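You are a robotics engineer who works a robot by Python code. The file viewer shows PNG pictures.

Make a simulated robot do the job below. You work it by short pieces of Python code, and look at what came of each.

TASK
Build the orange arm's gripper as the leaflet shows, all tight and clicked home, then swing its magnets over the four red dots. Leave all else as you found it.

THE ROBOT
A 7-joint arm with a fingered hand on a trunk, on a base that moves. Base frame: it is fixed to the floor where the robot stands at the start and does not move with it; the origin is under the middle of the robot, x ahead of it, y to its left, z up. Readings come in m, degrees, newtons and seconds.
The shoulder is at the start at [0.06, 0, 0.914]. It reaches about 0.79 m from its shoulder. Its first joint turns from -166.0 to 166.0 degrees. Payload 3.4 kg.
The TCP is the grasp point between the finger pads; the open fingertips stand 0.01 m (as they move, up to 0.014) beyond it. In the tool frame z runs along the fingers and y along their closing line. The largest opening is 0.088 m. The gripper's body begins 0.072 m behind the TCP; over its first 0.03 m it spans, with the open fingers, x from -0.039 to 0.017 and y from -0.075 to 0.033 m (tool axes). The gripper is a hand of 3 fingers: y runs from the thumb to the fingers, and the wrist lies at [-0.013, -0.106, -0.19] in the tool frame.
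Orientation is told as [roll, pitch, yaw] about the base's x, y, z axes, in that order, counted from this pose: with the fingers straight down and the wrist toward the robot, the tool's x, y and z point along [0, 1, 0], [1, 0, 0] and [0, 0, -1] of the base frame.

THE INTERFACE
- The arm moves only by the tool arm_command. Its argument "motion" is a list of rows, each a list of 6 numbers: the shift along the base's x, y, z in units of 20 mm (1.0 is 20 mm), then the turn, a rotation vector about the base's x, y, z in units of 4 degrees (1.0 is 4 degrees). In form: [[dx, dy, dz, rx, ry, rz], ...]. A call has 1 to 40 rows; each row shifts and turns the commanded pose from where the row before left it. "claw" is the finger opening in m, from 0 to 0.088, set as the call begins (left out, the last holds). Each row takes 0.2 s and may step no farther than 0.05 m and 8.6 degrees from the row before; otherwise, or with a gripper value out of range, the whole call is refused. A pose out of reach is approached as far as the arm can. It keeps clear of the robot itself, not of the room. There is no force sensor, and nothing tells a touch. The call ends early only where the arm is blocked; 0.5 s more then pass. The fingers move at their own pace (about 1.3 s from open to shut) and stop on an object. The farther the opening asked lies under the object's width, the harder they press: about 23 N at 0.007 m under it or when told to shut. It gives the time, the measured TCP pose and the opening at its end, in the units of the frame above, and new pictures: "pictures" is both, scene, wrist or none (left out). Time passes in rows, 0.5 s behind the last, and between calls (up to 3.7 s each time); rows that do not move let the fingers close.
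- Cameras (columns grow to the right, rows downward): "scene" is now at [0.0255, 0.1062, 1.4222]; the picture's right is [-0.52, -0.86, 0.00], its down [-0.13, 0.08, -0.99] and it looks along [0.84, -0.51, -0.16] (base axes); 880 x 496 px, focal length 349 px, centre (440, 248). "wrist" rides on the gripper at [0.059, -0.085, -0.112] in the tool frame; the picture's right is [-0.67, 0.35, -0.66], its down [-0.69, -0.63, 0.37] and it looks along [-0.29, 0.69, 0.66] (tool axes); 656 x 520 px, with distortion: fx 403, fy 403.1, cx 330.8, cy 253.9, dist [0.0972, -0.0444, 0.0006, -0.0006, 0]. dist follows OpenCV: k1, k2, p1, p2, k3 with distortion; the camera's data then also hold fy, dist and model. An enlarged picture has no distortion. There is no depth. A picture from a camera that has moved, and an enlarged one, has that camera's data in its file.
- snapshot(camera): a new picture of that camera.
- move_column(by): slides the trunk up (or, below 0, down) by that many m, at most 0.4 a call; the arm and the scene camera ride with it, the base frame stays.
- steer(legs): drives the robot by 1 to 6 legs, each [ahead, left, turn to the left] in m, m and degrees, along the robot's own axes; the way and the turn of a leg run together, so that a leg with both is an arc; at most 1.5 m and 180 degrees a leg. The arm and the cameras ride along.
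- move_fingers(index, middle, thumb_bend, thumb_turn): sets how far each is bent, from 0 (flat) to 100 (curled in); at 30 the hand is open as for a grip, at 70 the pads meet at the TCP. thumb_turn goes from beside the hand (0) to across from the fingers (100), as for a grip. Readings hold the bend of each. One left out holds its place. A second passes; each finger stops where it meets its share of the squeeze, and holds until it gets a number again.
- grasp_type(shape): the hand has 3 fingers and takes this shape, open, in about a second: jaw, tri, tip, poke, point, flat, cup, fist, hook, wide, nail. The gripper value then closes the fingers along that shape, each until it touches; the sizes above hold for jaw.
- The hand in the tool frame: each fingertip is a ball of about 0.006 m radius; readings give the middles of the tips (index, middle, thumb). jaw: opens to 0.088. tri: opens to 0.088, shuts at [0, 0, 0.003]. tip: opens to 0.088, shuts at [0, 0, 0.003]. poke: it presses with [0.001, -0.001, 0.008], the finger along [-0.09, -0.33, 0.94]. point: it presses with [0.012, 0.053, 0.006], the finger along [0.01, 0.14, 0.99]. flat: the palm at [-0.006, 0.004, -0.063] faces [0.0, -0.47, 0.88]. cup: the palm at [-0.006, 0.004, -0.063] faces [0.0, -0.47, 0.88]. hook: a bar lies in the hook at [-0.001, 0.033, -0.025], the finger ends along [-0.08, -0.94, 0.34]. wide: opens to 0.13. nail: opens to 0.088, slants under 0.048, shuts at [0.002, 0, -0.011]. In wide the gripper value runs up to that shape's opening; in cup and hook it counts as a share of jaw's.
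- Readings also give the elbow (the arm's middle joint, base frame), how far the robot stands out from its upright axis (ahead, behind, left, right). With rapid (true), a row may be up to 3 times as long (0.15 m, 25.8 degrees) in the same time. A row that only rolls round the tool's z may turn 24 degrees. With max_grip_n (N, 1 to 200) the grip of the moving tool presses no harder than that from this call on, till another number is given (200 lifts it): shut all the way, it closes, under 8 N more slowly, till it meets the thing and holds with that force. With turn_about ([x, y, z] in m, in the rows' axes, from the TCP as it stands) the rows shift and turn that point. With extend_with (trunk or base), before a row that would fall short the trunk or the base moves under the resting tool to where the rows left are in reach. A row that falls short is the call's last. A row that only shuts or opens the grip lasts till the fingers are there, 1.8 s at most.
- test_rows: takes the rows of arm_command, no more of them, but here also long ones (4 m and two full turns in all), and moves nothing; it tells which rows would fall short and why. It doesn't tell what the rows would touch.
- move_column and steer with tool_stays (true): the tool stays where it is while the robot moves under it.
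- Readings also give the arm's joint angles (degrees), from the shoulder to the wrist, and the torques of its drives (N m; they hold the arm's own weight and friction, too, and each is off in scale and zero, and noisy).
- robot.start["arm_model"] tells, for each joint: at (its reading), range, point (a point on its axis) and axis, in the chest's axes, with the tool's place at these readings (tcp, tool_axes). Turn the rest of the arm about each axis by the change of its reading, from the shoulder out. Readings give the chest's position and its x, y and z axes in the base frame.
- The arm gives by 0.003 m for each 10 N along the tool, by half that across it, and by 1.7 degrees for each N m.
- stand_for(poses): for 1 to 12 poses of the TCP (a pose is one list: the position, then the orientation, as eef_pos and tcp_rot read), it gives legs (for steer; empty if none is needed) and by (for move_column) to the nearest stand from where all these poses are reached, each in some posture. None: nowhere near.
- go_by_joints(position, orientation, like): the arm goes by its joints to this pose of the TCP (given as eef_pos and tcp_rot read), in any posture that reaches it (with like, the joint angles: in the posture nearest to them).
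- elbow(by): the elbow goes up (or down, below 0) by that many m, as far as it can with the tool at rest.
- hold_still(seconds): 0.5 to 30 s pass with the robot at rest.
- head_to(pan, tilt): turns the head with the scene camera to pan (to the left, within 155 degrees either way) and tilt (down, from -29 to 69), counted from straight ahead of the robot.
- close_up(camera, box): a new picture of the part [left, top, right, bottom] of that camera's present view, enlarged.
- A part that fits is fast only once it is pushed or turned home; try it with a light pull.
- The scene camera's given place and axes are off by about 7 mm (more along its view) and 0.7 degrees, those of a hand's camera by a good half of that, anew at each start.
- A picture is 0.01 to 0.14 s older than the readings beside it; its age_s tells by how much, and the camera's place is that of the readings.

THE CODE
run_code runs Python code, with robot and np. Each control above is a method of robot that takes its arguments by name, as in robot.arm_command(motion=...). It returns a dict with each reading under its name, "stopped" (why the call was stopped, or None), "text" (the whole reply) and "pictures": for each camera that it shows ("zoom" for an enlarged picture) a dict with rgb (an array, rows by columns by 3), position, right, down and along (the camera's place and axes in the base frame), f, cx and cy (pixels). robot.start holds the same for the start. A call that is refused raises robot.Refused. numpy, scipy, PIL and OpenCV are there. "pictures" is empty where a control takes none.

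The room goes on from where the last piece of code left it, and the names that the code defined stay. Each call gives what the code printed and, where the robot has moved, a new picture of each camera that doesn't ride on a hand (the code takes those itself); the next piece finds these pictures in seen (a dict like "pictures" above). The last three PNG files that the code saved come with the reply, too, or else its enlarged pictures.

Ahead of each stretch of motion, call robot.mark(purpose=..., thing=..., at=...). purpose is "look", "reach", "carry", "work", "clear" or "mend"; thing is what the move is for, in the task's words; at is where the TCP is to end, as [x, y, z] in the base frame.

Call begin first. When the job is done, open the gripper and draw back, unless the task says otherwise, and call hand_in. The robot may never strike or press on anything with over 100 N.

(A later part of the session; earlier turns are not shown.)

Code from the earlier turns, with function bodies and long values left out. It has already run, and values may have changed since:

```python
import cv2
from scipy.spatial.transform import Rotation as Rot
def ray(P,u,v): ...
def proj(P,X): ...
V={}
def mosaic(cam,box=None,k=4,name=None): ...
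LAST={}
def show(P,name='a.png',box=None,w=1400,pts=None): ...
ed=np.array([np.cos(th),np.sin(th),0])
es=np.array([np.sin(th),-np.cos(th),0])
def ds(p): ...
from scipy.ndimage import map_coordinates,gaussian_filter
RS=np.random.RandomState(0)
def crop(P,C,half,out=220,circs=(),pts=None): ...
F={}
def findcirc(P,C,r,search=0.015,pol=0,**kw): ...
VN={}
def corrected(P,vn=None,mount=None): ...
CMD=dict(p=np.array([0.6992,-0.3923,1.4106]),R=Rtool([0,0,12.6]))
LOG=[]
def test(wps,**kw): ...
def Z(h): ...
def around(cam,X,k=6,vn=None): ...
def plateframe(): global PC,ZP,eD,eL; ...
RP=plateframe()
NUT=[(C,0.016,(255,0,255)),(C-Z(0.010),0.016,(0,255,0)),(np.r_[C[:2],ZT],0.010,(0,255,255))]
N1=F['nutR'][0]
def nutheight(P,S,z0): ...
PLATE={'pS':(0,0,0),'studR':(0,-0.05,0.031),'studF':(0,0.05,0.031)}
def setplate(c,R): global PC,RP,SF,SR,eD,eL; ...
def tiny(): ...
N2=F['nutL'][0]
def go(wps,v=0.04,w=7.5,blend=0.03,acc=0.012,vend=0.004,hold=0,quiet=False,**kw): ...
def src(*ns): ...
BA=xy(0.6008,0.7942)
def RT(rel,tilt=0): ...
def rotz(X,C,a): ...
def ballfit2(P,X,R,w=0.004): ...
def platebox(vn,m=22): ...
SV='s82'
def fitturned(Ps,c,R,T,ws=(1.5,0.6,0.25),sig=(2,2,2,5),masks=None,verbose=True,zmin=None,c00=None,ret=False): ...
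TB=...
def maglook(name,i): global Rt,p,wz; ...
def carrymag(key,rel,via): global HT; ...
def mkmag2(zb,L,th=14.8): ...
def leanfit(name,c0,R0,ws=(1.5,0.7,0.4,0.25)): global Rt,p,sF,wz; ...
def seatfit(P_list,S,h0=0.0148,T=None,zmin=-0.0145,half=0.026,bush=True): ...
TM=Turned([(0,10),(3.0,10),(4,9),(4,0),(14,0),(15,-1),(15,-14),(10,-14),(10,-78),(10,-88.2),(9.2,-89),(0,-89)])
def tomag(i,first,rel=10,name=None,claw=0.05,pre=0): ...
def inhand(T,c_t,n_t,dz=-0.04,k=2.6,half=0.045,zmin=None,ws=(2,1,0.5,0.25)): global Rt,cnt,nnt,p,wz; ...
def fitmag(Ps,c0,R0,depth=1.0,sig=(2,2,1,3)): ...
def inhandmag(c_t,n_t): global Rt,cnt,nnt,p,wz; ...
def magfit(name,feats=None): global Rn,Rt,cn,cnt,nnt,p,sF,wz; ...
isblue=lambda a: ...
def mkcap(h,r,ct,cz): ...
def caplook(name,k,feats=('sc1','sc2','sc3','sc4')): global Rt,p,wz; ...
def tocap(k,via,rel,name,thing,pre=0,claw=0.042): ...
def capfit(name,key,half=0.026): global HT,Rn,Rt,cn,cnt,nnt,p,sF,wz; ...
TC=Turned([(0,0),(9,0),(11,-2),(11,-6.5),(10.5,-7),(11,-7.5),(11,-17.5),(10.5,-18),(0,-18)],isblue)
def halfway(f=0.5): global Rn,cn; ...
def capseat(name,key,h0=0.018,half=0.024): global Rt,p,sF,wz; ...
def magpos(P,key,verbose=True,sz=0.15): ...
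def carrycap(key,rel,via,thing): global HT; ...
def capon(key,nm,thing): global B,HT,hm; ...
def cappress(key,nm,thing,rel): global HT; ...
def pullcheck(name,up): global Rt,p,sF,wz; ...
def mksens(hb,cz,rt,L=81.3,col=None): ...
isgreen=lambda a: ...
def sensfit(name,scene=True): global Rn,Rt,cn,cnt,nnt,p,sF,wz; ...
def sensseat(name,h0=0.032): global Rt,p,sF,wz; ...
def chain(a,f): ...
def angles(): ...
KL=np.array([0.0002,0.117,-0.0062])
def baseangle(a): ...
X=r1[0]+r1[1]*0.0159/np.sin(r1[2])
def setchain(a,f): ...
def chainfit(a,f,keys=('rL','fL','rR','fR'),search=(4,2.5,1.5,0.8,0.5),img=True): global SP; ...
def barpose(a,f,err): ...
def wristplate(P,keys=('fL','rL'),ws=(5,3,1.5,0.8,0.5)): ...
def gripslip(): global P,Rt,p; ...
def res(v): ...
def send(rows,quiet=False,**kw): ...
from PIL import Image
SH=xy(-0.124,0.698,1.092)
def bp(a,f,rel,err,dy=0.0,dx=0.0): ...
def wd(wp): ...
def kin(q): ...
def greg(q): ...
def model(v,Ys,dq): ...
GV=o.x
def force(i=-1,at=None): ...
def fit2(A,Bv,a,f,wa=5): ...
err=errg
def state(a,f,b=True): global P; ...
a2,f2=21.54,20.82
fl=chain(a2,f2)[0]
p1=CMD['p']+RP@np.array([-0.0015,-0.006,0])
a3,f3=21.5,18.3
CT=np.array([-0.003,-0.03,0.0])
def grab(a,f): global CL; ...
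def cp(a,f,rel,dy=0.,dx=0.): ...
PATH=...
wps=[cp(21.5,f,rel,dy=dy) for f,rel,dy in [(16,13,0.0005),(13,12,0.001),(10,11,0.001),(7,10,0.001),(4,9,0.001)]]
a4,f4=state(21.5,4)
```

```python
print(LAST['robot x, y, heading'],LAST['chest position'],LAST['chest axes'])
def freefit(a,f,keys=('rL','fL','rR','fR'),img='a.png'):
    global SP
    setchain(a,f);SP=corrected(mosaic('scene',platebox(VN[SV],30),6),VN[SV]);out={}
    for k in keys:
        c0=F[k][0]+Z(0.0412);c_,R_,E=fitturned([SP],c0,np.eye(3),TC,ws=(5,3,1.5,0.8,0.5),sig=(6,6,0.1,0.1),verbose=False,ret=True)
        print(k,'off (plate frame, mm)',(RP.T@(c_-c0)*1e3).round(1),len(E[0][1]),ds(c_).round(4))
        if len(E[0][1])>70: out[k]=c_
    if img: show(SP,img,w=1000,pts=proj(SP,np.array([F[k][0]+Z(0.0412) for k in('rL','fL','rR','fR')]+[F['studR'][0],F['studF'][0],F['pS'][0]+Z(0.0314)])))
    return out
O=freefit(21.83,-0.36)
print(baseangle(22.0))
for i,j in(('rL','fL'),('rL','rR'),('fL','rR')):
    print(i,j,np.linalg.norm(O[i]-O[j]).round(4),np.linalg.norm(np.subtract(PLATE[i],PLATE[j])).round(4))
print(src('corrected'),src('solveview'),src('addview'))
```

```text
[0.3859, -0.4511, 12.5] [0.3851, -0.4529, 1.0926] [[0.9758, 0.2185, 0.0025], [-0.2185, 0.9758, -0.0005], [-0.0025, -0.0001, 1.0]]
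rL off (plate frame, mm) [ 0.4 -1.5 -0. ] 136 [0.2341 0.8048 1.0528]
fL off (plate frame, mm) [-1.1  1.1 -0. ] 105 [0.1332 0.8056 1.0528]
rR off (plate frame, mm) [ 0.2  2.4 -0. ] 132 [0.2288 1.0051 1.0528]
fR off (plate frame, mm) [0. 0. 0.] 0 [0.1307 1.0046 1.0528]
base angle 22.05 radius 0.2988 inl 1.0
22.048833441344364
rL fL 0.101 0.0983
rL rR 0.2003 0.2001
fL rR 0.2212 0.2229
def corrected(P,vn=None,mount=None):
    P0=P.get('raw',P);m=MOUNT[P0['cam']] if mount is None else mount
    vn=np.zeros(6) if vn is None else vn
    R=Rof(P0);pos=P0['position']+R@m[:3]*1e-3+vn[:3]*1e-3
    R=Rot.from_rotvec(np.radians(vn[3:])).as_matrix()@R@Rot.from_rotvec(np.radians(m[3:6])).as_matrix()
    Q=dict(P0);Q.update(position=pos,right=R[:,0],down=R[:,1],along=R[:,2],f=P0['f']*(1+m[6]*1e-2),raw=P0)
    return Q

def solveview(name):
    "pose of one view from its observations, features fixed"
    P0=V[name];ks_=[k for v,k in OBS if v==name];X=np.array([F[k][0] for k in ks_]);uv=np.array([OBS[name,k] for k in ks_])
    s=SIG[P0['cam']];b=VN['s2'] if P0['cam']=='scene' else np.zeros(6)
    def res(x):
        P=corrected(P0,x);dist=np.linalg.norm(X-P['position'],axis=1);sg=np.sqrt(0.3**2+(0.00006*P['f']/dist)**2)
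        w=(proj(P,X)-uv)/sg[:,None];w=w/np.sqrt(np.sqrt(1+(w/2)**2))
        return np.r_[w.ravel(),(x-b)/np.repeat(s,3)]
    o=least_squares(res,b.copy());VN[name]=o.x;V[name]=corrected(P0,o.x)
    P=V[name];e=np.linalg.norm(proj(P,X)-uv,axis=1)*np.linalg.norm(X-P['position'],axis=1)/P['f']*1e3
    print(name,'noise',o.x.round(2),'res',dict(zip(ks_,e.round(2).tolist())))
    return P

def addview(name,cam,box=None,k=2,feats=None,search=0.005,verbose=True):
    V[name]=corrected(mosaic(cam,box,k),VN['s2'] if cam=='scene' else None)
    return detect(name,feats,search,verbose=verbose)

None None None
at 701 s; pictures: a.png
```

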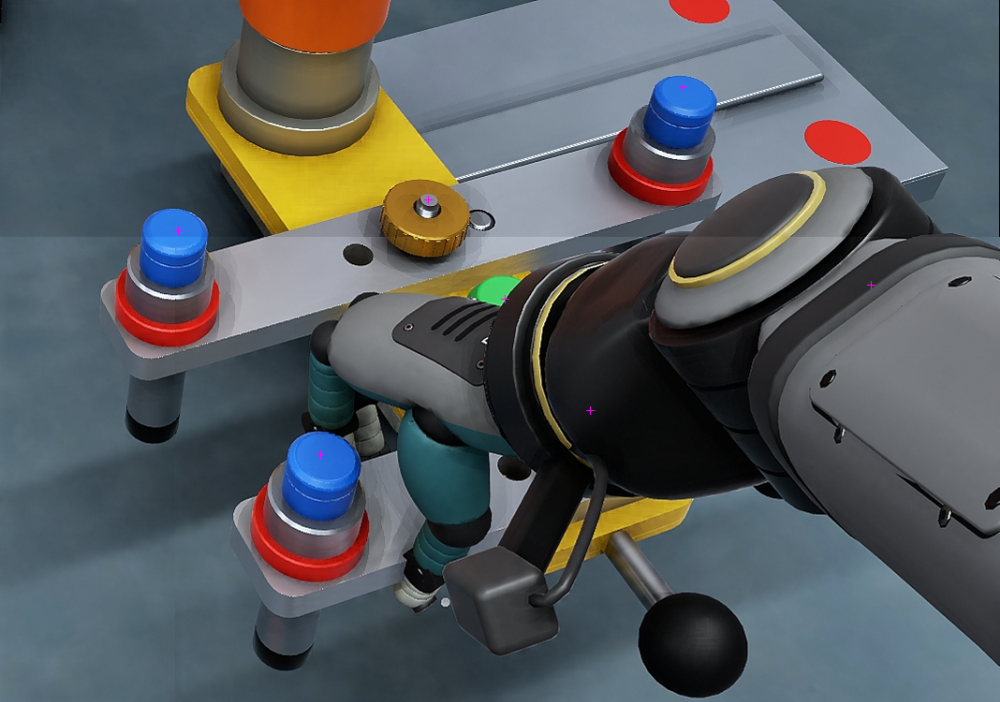

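```python
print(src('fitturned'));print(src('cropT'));print(TB.__dict__,TM.__dict__,TC.__dict__)
setchain(22.05,-1.45)
P=gripslip()
ims=[]
for nm,Pq in(('scene',SP),('wrist',P)):
    for k in('fL','rL','rR'):
        if nm=='wrist' and k=='rR': continue
        for lab,T,dz in(('cap',TC,0.0412),('bush',TB,0.009)):
            c0=F[k][0]+Z(dz);c_,R_,E=fitturned([Pq],c0,np.eye(3),T,ws=(5,3,1.5,0.8,0.5),sig=(6,6,0.1,0.1),verbose=False,ret=True)
            print(nm,k,lab,(RP.T@(c_-c0)*1e3).round(1),len(E[0][1]))
Image.fromarray(P['rgb']).save('a.png')
z=robot.close_up(camera='scene',box=[470,255,570,355])
Image.fromarray(z['pictures']['zoom']['rgb']).save('b.png')
```

```text
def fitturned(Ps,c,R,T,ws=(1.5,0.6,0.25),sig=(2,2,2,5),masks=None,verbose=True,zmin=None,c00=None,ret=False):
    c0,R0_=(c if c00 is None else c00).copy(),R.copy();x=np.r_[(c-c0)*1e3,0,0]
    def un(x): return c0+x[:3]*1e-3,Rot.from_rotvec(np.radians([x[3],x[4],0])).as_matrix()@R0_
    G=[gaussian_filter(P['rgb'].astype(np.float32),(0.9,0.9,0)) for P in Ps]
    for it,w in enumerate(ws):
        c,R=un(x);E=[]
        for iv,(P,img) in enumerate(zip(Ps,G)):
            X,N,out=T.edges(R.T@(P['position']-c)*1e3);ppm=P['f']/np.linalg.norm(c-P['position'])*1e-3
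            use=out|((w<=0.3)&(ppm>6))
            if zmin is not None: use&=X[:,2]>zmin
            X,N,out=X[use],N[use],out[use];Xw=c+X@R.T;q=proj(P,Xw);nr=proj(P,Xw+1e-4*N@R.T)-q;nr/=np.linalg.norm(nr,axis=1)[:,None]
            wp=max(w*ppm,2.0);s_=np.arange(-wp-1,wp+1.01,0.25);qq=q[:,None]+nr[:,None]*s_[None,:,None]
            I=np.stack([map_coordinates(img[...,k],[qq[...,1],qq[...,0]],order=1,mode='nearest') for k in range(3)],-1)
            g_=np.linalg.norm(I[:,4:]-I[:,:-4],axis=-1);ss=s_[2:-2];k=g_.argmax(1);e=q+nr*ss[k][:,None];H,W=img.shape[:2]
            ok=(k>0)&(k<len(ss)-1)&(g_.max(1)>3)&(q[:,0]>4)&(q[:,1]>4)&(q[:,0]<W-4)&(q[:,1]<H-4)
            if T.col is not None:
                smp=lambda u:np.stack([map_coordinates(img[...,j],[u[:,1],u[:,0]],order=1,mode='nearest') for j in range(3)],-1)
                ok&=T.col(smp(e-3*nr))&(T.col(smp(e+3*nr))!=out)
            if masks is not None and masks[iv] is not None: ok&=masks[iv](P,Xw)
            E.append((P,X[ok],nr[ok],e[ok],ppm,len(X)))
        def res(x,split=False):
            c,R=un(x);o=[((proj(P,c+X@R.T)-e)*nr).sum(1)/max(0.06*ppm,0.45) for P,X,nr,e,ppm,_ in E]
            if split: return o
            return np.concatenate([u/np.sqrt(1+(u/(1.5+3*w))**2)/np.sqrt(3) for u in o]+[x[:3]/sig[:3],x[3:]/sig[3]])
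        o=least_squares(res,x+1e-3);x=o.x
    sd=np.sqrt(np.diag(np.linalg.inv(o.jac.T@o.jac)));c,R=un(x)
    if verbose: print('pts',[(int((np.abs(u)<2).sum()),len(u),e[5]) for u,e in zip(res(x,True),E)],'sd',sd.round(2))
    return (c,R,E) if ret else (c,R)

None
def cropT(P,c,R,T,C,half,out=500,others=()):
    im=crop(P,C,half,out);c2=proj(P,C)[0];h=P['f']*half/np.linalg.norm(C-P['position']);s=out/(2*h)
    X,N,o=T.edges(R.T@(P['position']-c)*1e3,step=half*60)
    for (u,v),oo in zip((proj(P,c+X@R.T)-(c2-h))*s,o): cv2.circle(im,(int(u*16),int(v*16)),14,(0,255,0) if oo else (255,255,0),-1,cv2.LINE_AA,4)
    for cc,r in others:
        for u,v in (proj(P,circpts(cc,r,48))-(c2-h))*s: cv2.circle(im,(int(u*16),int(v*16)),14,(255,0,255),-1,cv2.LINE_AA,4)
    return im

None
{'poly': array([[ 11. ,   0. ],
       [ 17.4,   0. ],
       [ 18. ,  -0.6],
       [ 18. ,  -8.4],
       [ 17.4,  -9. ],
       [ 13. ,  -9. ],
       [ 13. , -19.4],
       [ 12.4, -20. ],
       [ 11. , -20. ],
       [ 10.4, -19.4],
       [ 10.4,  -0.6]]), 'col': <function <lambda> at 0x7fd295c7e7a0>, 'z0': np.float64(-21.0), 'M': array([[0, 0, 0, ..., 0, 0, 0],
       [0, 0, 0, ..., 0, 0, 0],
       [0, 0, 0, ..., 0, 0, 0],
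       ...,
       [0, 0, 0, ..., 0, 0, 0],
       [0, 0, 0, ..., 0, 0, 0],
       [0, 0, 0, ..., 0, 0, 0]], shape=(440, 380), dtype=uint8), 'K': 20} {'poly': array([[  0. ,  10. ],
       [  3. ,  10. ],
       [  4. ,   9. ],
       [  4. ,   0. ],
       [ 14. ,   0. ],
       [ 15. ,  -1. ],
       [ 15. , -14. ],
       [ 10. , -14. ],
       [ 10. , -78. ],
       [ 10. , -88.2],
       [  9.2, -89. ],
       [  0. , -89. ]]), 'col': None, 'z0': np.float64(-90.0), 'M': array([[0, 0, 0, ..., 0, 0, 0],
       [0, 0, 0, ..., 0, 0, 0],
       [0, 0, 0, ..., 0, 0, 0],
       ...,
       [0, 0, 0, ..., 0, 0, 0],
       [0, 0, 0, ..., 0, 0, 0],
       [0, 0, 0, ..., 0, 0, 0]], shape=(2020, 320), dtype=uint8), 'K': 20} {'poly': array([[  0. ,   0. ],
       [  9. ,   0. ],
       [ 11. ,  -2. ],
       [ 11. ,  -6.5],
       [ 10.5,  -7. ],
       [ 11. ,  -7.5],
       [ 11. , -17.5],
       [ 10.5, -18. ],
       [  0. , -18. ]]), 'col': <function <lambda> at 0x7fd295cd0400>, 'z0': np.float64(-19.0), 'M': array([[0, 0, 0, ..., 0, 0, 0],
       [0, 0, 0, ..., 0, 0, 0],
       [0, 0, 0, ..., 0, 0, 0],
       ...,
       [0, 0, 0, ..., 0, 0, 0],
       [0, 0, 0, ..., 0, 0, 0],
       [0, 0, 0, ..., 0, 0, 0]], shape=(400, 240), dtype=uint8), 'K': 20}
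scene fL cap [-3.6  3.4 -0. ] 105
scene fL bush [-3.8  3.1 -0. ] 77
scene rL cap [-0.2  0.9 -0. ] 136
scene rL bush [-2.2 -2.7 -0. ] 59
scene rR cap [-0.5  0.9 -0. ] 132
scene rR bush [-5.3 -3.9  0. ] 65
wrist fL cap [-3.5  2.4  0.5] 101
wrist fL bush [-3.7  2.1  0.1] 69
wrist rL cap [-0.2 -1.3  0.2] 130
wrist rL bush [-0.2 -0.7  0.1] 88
at 701 s; pictures: a.png, b.png
```

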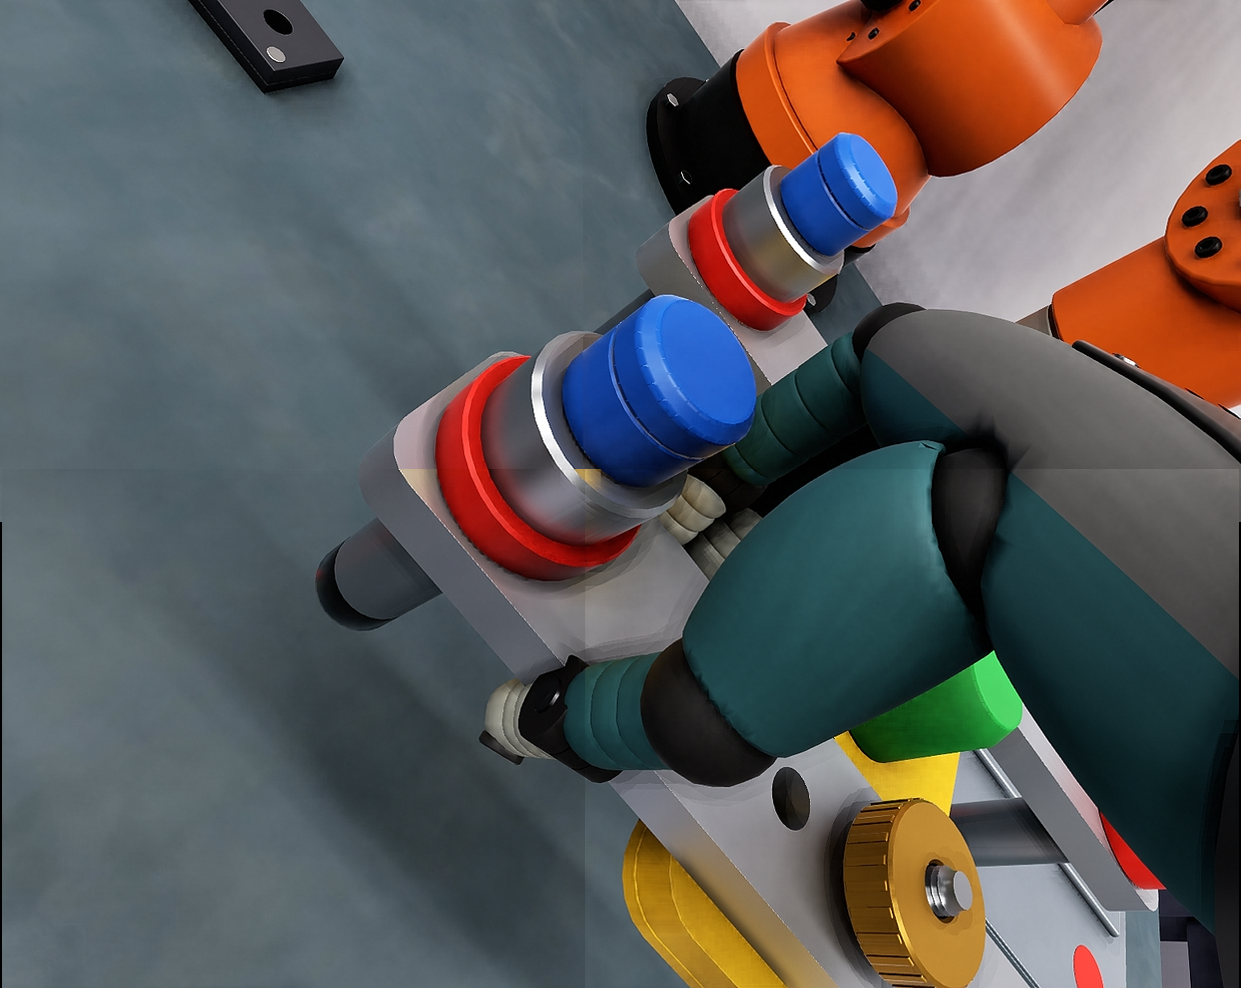

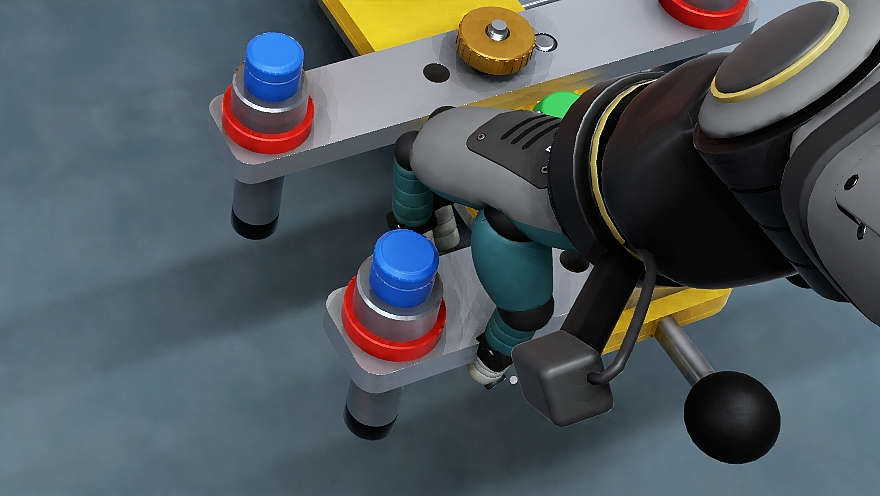

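```python
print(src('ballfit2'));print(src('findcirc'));print(KL,F['studR'],F['studF'],F['rr'],F['rl'])
K=PC+RP@np.array(KL);Pk=around('scene',K,6,VN[SV])
r_=ballfit2(Pk,K,0.016,w=0.01);r_=ballfit2(Pk,r_[0]+r_[1]*((K-r_[0])@r_[1]),0.016,w=0.002)
X=r_[0]+r_[1]*(K[2]-r_[0][2])/r_[1][2];print('knob',ds(X),r_[3],'off',RP.T@(X-K)*1e3)
for a in(22.05,21.75,21.5):
    v=X-chain(a,0)[0];print(a,np.degrees(np.arctan2(v@es,-v@ed)).round(2),np.linalg.norm(v[:2]).round(4))
ims=[]
for k,Pq in(('studR',SP),('studF',P),('rr',SP),('rl',SP),('fl',P)):
    c=F[k][0];im=crop(Pq,c,0.012,300);cv2.drawMarker(im,(150,150),(255,0,255),cv2.MARKER_CROSS,20,1);ims.append(im)
Image.fromarray(np.hstack(ims)).save('a.png')
```

```text
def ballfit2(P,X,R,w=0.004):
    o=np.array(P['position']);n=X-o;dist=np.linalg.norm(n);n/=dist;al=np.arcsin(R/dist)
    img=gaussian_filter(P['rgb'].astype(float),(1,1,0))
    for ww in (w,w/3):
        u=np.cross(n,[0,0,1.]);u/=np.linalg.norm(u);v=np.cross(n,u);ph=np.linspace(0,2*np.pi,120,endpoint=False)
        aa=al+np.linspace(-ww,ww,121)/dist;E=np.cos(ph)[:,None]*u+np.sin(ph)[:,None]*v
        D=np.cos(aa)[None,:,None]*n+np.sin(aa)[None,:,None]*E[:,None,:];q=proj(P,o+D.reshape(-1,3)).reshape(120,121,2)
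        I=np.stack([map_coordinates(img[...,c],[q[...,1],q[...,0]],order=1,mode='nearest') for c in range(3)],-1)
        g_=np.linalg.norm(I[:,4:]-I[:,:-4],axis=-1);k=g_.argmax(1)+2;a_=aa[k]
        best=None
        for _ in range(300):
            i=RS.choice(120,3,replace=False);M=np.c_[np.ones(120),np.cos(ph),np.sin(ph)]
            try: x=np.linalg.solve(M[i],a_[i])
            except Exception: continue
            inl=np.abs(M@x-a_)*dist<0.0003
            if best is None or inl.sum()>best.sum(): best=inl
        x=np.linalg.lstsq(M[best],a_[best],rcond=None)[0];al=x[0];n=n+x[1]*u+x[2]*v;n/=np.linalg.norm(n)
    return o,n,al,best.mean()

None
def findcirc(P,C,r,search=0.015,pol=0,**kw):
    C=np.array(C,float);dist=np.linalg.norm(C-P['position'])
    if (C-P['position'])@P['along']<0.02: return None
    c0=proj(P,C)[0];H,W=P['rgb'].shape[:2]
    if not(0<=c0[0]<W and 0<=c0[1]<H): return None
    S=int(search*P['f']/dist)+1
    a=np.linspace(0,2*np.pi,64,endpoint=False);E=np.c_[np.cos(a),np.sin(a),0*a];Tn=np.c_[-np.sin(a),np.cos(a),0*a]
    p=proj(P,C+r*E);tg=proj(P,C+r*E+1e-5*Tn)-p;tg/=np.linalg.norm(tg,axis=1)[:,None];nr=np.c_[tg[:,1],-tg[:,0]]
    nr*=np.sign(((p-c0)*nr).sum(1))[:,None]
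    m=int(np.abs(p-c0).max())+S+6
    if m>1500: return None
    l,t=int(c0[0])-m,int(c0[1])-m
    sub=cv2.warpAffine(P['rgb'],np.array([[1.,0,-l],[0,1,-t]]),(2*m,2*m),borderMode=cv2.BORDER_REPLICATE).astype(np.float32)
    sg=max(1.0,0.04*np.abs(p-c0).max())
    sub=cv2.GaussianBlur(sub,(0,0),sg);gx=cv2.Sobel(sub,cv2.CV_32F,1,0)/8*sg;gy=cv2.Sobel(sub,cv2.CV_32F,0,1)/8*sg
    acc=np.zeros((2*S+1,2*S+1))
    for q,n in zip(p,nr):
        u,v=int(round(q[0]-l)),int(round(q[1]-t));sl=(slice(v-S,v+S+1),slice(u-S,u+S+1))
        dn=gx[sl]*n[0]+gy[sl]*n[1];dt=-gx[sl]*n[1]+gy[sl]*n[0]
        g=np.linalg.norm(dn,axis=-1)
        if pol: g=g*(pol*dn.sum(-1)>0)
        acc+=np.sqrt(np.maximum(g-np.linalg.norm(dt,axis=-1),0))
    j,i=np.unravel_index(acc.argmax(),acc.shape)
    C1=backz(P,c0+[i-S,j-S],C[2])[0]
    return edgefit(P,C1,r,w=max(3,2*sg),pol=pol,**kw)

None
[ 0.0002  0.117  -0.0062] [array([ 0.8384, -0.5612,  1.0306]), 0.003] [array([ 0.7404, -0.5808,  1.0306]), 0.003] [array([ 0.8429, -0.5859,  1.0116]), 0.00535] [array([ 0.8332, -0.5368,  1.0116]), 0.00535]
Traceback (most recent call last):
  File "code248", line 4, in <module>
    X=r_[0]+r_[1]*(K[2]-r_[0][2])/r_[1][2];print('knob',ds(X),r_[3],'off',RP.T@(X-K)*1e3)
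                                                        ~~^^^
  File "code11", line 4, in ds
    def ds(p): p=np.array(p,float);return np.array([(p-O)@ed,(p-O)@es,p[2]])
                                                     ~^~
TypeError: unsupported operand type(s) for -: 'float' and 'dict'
at 701 s; pictures: 2117_zoom.png
```

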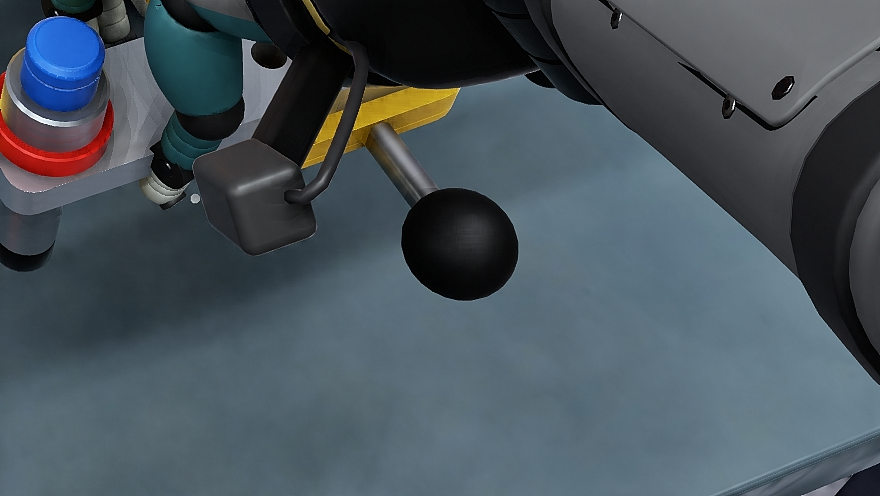

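```python
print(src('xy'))
O=SH+0.124*ed-0.698*es;O[2]=0;print(O,ds(BA))
SGQ=np.array([0.25,0.38,0.18,0.27,0.06,0.07,0.03])*1.5+0.02
def force(i=-1):
    rd=LOG[i]['rd'];q=np.array(rd['joint angles']);e=np.array(rd['joint torques'])-greg(q)@GV[:28]-GV[28:35]-np.sign(q-np.array(LOG[i-1]['rd']['joint angles']))*GV[35:42]
    ax,pt,Ts,tcp=kin(q);C=np.array(rd['chest axes']).T;J=np.cross(ax,tcp-pt)
    A=np.r_[np.c_[J,ax]/SGQ[:,None],np.c_[np.zeros((3,3)),np.eye(3)/0.25]]
    w=np.linalg.lstsq(A,np.r_[e/SGQ,0,0,0],rcond=None)[0]
    return C@w[:3],C@w[3:],e
def knob():
    K=PC+RP@np.array(KL);Pk=around('scene',K,6,VN[SV])
    r_=ballfit2(Pk,K,0.016,w=0.01);r_=ballfit2(Pk,r_[0]+r_[1]*((K-r_[0])@r_[1]),0.016,w=0.002)
    X=r_[0]+r_[1]*(K[2]-r_[0][2])/r_[1][2];print('knob',ds(X),r_[3],'off',RP.T@(X-K)*1e3);return X
Xk=knob()
for a in(22.05,21.75,21.5):
    v=Xk-chain(a,0)[0];print(a,np.degrees(np.arctan2(v@es,-v@ed)).round(2),np.linalg.norm(v[:2]).round(4))
ims=[]
for k,Pq in(('studR',SP),('studF',P),('rr',SP),('rl',SP),('fl',P)):
    c=F[k][0];im=crop(Pq,c,0.012,300);cv2.drawMarker(im,(150,150),(255,0,255),cv2.MARKER_CROSS,20,1);ims.append(im)
Image.fromarray(np.hstack(ims)).save('a.png')
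```

```text
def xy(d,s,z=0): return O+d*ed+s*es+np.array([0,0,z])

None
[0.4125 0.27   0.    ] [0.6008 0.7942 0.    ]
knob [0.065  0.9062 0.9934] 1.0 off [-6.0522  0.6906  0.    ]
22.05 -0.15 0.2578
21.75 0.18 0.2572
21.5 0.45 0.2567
at 701 s; pictures: a.png
```

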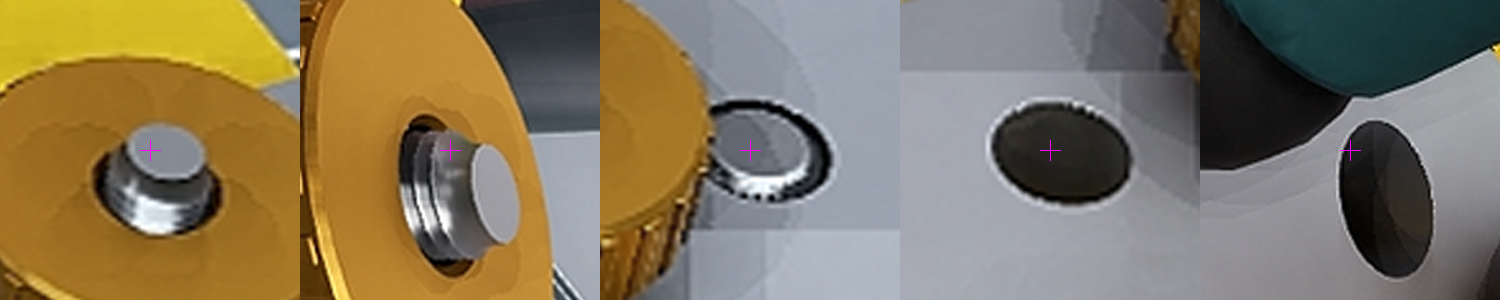

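```python
CAPS=freefit(21.8,0.1,img=None)
P=gripslip();A,Bv=wristplate(P)
def edge(Pq,x0,x1,y,z,w=0.004,n=40,axis=0):
    "offset of a straight edge (plate frame) along its length"
    img=gaussian_filter(Pq['rgb'].astype(float),(1,1,0));xs=np.linspace(x0,x1,n);ss=np.linspace(-w,w,161);out=[]
    for x in xs:
        L=np.c_[x+0*ss,y+ss,z+0*ss] if axis==0 else np.c_[y+ss,x+0*ss,z+0*ss]
        q=proj(Pq,PC+L@RP.T);I=np.stack([map_coordinates(img[...,c],[q[:,1],q[:,0]],order=1,mode='nearest') for c in range(3)],-1)
        g_=np.linalg.norm(I[8:]-I[:-8],axis=-1);out.append(ss[g_.argmax()+4])
    out=np.array(out)*1e3;best=None
    for _ in range(300):
        i=RS.choice(n,2,replace=False);c=np.polyfit(xs[i],out[i],1);inl=abs(np.polyval(c,xs)-out)<0.2
        if best is None or inl.sum()>best.sum(): best=inl
    c=np.polyfit(xs[best],out[best],1);return 'angle %.2f deg, offset at 0: %.1f mm, inliers %d'%(np.degrees(c[0]*1e-3),c[1],best.sum())
print('rear bar rear edge',edge(SP,-0.08,0.08,-0.068,0.012,w=0.005))
print('rear bar front edge',edge(SP,-0.08,0.1,-0.032,0.012,w=0.005))
print('plate left',edge(SP,-0.16,-0.085,0.036,0.0,axis=1))
print('plate right',edge(SP,-0.125,-0.075,-0.036,0.0,axis=1))
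print('front bar (wrist) front edge',edge(P,-0.02,0.105,0.068,0.012))
pts=[PC+RP@np.array([x,y,0.012]) for x in np.linspace(-0.11,0.11,12) for y in(-0.068,-0.032,0.032,0.068)]
show(SP,'a.png',w=1400,pts=proj(SP,np.array(pts)))
```

```text
rL off (plate frame, mm) [ 1.  -2.3 -0. ] 137 [0.2341 0.8048 1.0528]
fL off (plate frame, mm) [ 0.3  0.3 -0. ] 110 [0.1332 0.8056 1.0528]
rR off (plate frame, mm) [ 0.8  3.2 -0. ] 132 [0.2288 1.005  1.0528]
fR off (plate frame, mm) [0. 0. 0.] 0 [0.1314 1.006  1.0528]
fL [0.7 0.6 0.4] 101
rL [4.2 1.9 0.2] 130
rear bar rear edge angle -0.28 deg, offset at 0: -1.8 mm, inliers 19
rear bar front edge angle -1.16 deg, offset at 0: 1.4 mm, inliers 32
plate left angle -0.24 deg, offset at 0: -0.1 mm, inliers 37
plate right angle -0.09 deg, offset at 0: 0.2 mm, inliers 38
front bar (wrist) front edge angle -0.51 deg, offset at 0: -0.1 mm, inliers 24
at 701 s; pictures: a.png
```

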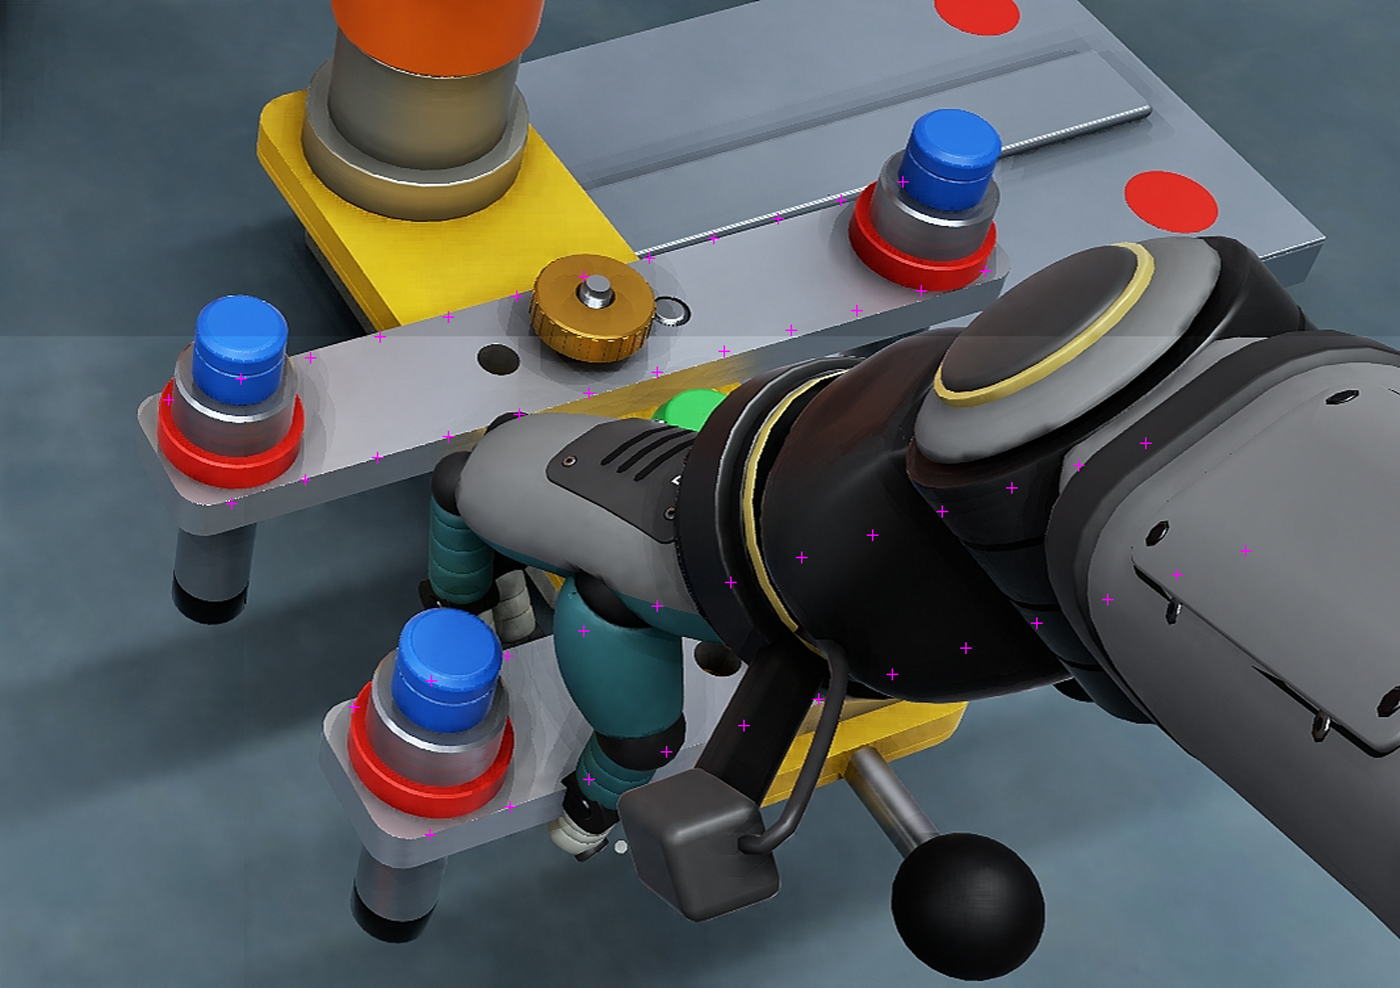

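```python
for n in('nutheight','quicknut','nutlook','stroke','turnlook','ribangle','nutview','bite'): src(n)
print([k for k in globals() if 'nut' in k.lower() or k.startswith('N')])
print(list(V.keys()))
print({k:(np.round(v[0],4),v[1]) for k,v in F.items() if 'n' in k.lower()})
Pn=around('scene',F['studR'][0],6,VN[SV]);Pw=around('wrist',F['studF'][0],5,None)
Image.fromarray(np.hstack([crop(Pn,F['studR'][0]-Z(0.01),0.035,700),crop(Pw,F['studF'][0]-Z(0.01),0.03,700)])).save('a.png')
```

```text
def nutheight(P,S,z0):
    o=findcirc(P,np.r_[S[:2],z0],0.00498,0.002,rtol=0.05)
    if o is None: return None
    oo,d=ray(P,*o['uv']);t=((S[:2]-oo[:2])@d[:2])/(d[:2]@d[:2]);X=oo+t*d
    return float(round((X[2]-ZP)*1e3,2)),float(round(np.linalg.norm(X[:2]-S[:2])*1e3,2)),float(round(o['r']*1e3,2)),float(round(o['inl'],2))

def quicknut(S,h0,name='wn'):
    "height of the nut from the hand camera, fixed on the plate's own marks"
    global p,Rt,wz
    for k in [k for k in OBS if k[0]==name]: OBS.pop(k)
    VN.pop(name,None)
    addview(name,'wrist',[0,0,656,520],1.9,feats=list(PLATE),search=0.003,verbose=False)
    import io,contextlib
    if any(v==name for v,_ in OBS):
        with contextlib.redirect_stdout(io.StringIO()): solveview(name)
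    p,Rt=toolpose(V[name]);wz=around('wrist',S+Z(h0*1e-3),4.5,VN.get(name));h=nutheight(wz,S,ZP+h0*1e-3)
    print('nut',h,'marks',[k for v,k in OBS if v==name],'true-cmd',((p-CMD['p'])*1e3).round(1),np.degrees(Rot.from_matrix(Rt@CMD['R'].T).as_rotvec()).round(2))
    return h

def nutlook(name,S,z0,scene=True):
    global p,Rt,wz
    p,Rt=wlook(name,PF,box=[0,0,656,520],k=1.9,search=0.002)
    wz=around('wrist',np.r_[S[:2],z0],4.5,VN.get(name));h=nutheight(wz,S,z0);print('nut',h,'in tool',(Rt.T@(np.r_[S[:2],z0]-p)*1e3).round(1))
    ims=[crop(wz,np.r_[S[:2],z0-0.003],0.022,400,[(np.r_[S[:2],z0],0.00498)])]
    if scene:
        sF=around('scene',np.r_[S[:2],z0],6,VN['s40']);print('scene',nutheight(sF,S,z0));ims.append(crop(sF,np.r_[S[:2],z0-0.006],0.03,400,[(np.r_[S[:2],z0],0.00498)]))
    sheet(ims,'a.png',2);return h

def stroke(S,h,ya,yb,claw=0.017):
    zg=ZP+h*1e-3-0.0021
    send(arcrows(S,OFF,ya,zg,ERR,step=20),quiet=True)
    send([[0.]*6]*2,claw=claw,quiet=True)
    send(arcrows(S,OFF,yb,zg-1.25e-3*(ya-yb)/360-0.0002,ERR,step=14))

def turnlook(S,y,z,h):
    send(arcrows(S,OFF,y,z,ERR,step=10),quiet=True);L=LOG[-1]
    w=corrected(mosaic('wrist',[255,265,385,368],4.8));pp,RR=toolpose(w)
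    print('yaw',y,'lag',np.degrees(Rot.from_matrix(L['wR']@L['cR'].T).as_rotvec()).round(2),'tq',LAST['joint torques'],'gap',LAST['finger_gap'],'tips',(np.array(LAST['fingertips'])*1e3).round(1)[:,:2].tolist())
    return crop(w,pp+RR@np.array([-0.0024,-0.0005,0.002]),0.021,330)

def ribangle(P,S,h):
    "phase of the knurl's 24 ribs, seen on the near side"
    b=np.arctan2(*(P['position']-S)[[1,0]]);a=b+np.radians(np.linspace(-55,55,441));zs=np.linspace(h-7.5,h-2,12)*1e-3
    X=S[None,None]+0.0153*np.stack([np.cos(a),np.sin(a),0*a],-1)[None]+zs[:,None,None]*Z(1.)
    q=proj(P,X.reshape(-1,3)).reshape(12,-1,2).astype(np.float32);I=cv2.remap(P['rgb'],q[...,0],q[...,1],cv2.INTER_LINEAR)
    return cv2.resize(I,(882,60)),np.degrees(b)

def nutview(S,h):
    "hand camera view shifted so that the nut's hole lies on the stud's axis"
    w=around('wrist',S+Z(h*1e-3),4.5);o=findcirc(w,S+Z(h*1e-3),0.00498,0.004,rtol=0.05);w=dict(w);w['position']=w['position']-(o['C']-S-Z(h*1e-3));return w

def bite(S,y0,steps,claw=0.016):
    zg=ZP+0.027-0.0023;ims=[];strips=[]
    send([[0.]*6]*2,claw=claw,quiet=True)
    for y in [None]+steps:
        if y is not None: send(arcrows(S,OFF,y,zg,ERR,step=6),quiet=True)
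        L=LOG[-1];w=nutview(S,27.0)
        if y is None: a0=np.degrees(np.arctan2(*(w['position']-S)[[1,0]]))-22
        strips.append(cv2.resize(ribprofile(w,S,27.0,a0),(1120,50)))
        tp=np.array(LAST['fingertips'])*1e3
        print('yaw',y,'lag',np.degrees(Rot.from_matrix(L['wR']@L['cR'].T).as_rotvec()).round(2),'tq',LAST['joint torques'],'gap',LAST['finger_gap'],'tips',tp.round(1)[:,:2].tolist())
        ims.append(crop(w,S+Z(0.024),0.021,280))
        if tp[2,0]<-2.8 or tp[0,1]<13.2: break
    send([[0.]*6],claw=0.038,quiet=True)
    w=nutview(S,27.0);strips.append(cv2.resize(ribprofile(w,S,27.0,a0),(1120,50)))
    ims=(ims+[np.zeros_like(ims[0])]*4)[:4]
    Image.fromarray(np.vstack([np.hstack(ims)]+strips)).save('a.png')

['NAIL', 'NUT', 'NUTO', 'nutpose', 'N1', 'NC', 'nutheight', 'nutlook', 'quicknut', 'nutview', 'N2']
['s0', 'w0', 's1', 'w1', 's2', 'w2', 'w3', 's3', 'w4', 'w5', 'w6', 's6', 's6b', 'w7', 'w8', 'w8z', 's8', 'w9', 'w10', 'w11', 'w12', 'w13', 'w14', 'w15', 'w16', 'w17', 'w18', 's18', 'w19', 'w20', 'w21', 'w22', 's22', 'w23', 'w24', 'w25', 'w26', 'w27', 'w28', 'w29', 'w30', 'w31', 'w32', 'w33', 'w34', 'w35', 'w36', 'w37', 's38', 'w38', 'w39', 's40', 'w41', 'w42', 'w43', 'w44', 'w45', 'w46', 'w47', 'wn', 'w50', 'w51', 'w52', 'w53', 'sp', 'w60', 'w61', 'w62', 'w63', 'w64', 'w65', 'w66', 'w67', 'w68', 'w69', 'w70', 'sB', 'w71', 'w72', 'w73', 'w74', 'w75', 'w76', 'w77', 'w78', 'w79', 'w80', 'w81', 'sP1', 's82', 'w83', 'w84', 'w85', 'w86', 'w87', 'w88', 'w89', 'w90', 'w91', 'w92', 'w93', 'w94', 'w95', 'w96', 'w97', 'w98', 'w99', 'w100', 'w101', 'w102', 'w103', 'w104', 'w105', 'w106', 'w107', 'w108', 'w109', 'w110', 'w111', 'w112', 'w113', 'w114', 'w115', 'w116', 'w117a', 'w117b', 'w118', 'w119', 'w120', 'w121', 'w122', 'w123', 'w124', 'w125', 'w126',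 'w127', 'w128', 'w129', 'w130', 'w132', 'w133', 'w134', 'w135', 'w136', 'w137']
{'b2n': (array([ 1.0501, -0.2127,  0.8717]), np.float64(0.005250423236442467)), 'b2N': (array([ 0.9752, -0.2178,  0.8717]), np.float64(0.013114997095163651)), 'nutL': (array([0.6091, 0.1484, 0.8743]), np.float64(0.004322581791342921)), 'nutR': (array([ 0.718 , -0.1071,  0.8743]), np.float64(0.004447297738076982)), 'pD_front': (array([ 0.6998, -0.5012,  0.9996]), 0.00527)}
at 701 s; pictures: a.png
```

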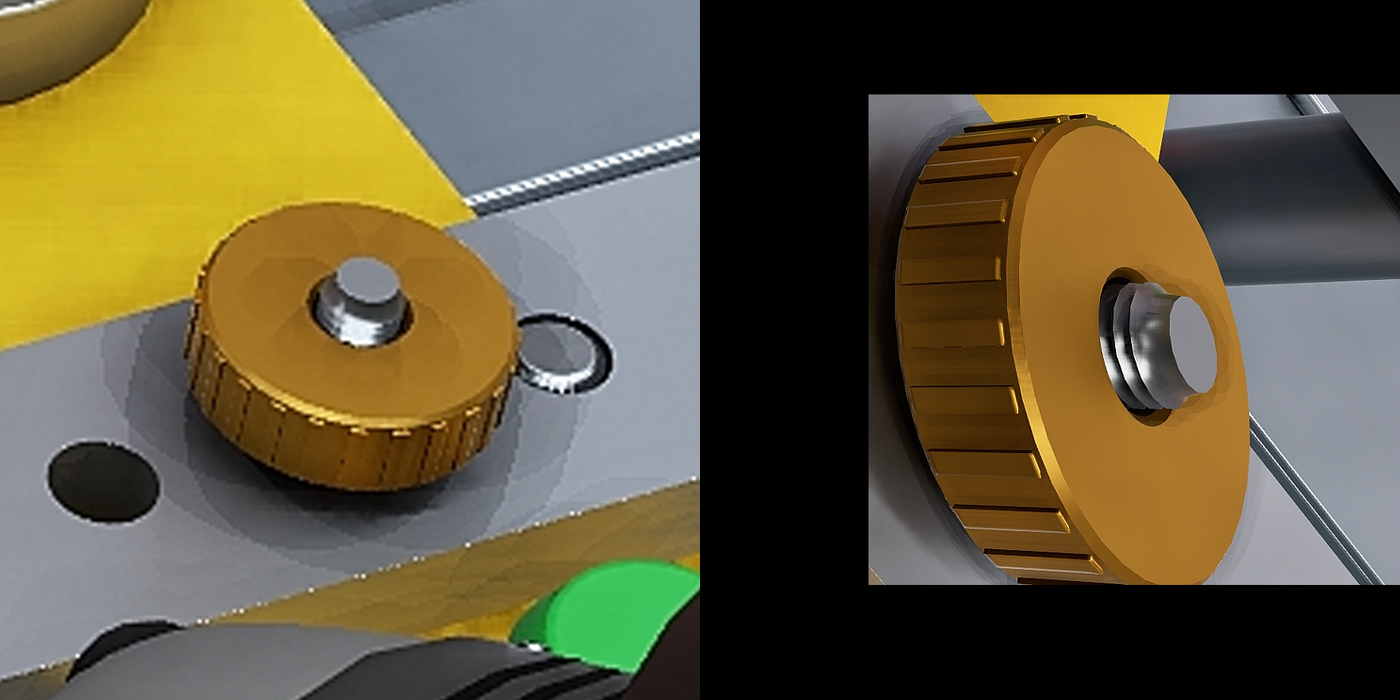

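```python
print(ZP,NUT.__dict__ if hasattr(NUT,'__dict__') else NUT, N1,N2)
def nuth(Pq,k):
    S=F[k][0];o=findcirc(Pq,S,0.003,0.003,rtol=0.15)
    print(k,'stud',(RP.T@(o['C']-S)*1e3).round(2),round(o['r']*1e3,2),round(o['inl'],2))
    h=nutheight(Pq,o['C'],ZP+0.027)
    o2=findcirc(Pq,np.r_[o['C'][:2],ZP+0.027],0.0143,0.002,rtol=0.06)
    oo,d=ray(Pq,*o2['uv']);t=((o['C'][:2]-oo[:2])@d[:2])/(d[:2]@d[:2]);X=oo+t*d
    print('  hole',h,'rim',round((X[2]-ZP)*1e3,2),round(o2['r']*1e3,2),round(o2['inl'],2),'stud top',round((S[2]-ZP)*1e3,2))
for _ in range(2):
    Pn=around('scene',F['studR'][0],6,VN[SV]);Pw=around('wrist',F['studF'][0],5,None)
    nuth(Pn,'studR');nuth(Pw,'studF')
tiny()
```

```text
0.9996360932753734 [(array([ 0.718 , -0.1071,  0.8743]), 0.016, (255, 0, 255)), (array([ 0.718 , -0.1071,  0.8643]), 0.016, (0, 255, 0)), (array([ 0.718 , -0.1071,  0.8597]), 0.01, (0, 255, 255))] [ 0.718  -0.1071  0.8743] [0.6091 0.1484 0.8743]
studR stud [0.12 0.08 0.  ] 2.95 1.0
  hole (27.05, 0.04, 4.97, 0.75) rim 26.28 14.99 0.79 stud top 31.0
studF stud [-1.53 -1.44  0.  ] 3.0 1.0
  hole (26.86, 0.01, 5.04, 0.72) rim 26.86 14.53 0.84 stud top 31.0
studR stud [0.12 0.08 0.  ] 2.96 1.0
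  hole (27.04, 0.04, 4.97, 0.75) rim 26.28 15.0 0.79 stud top 31.0
studF stud [-1.52 -1.44  0.  ] 3.0 1.0
  hole (26.86, 0.01, 5.04, 0.72) rim 26.86 14.53 0.84 stud top 31.0
at 701 s; pictures: t.png
```

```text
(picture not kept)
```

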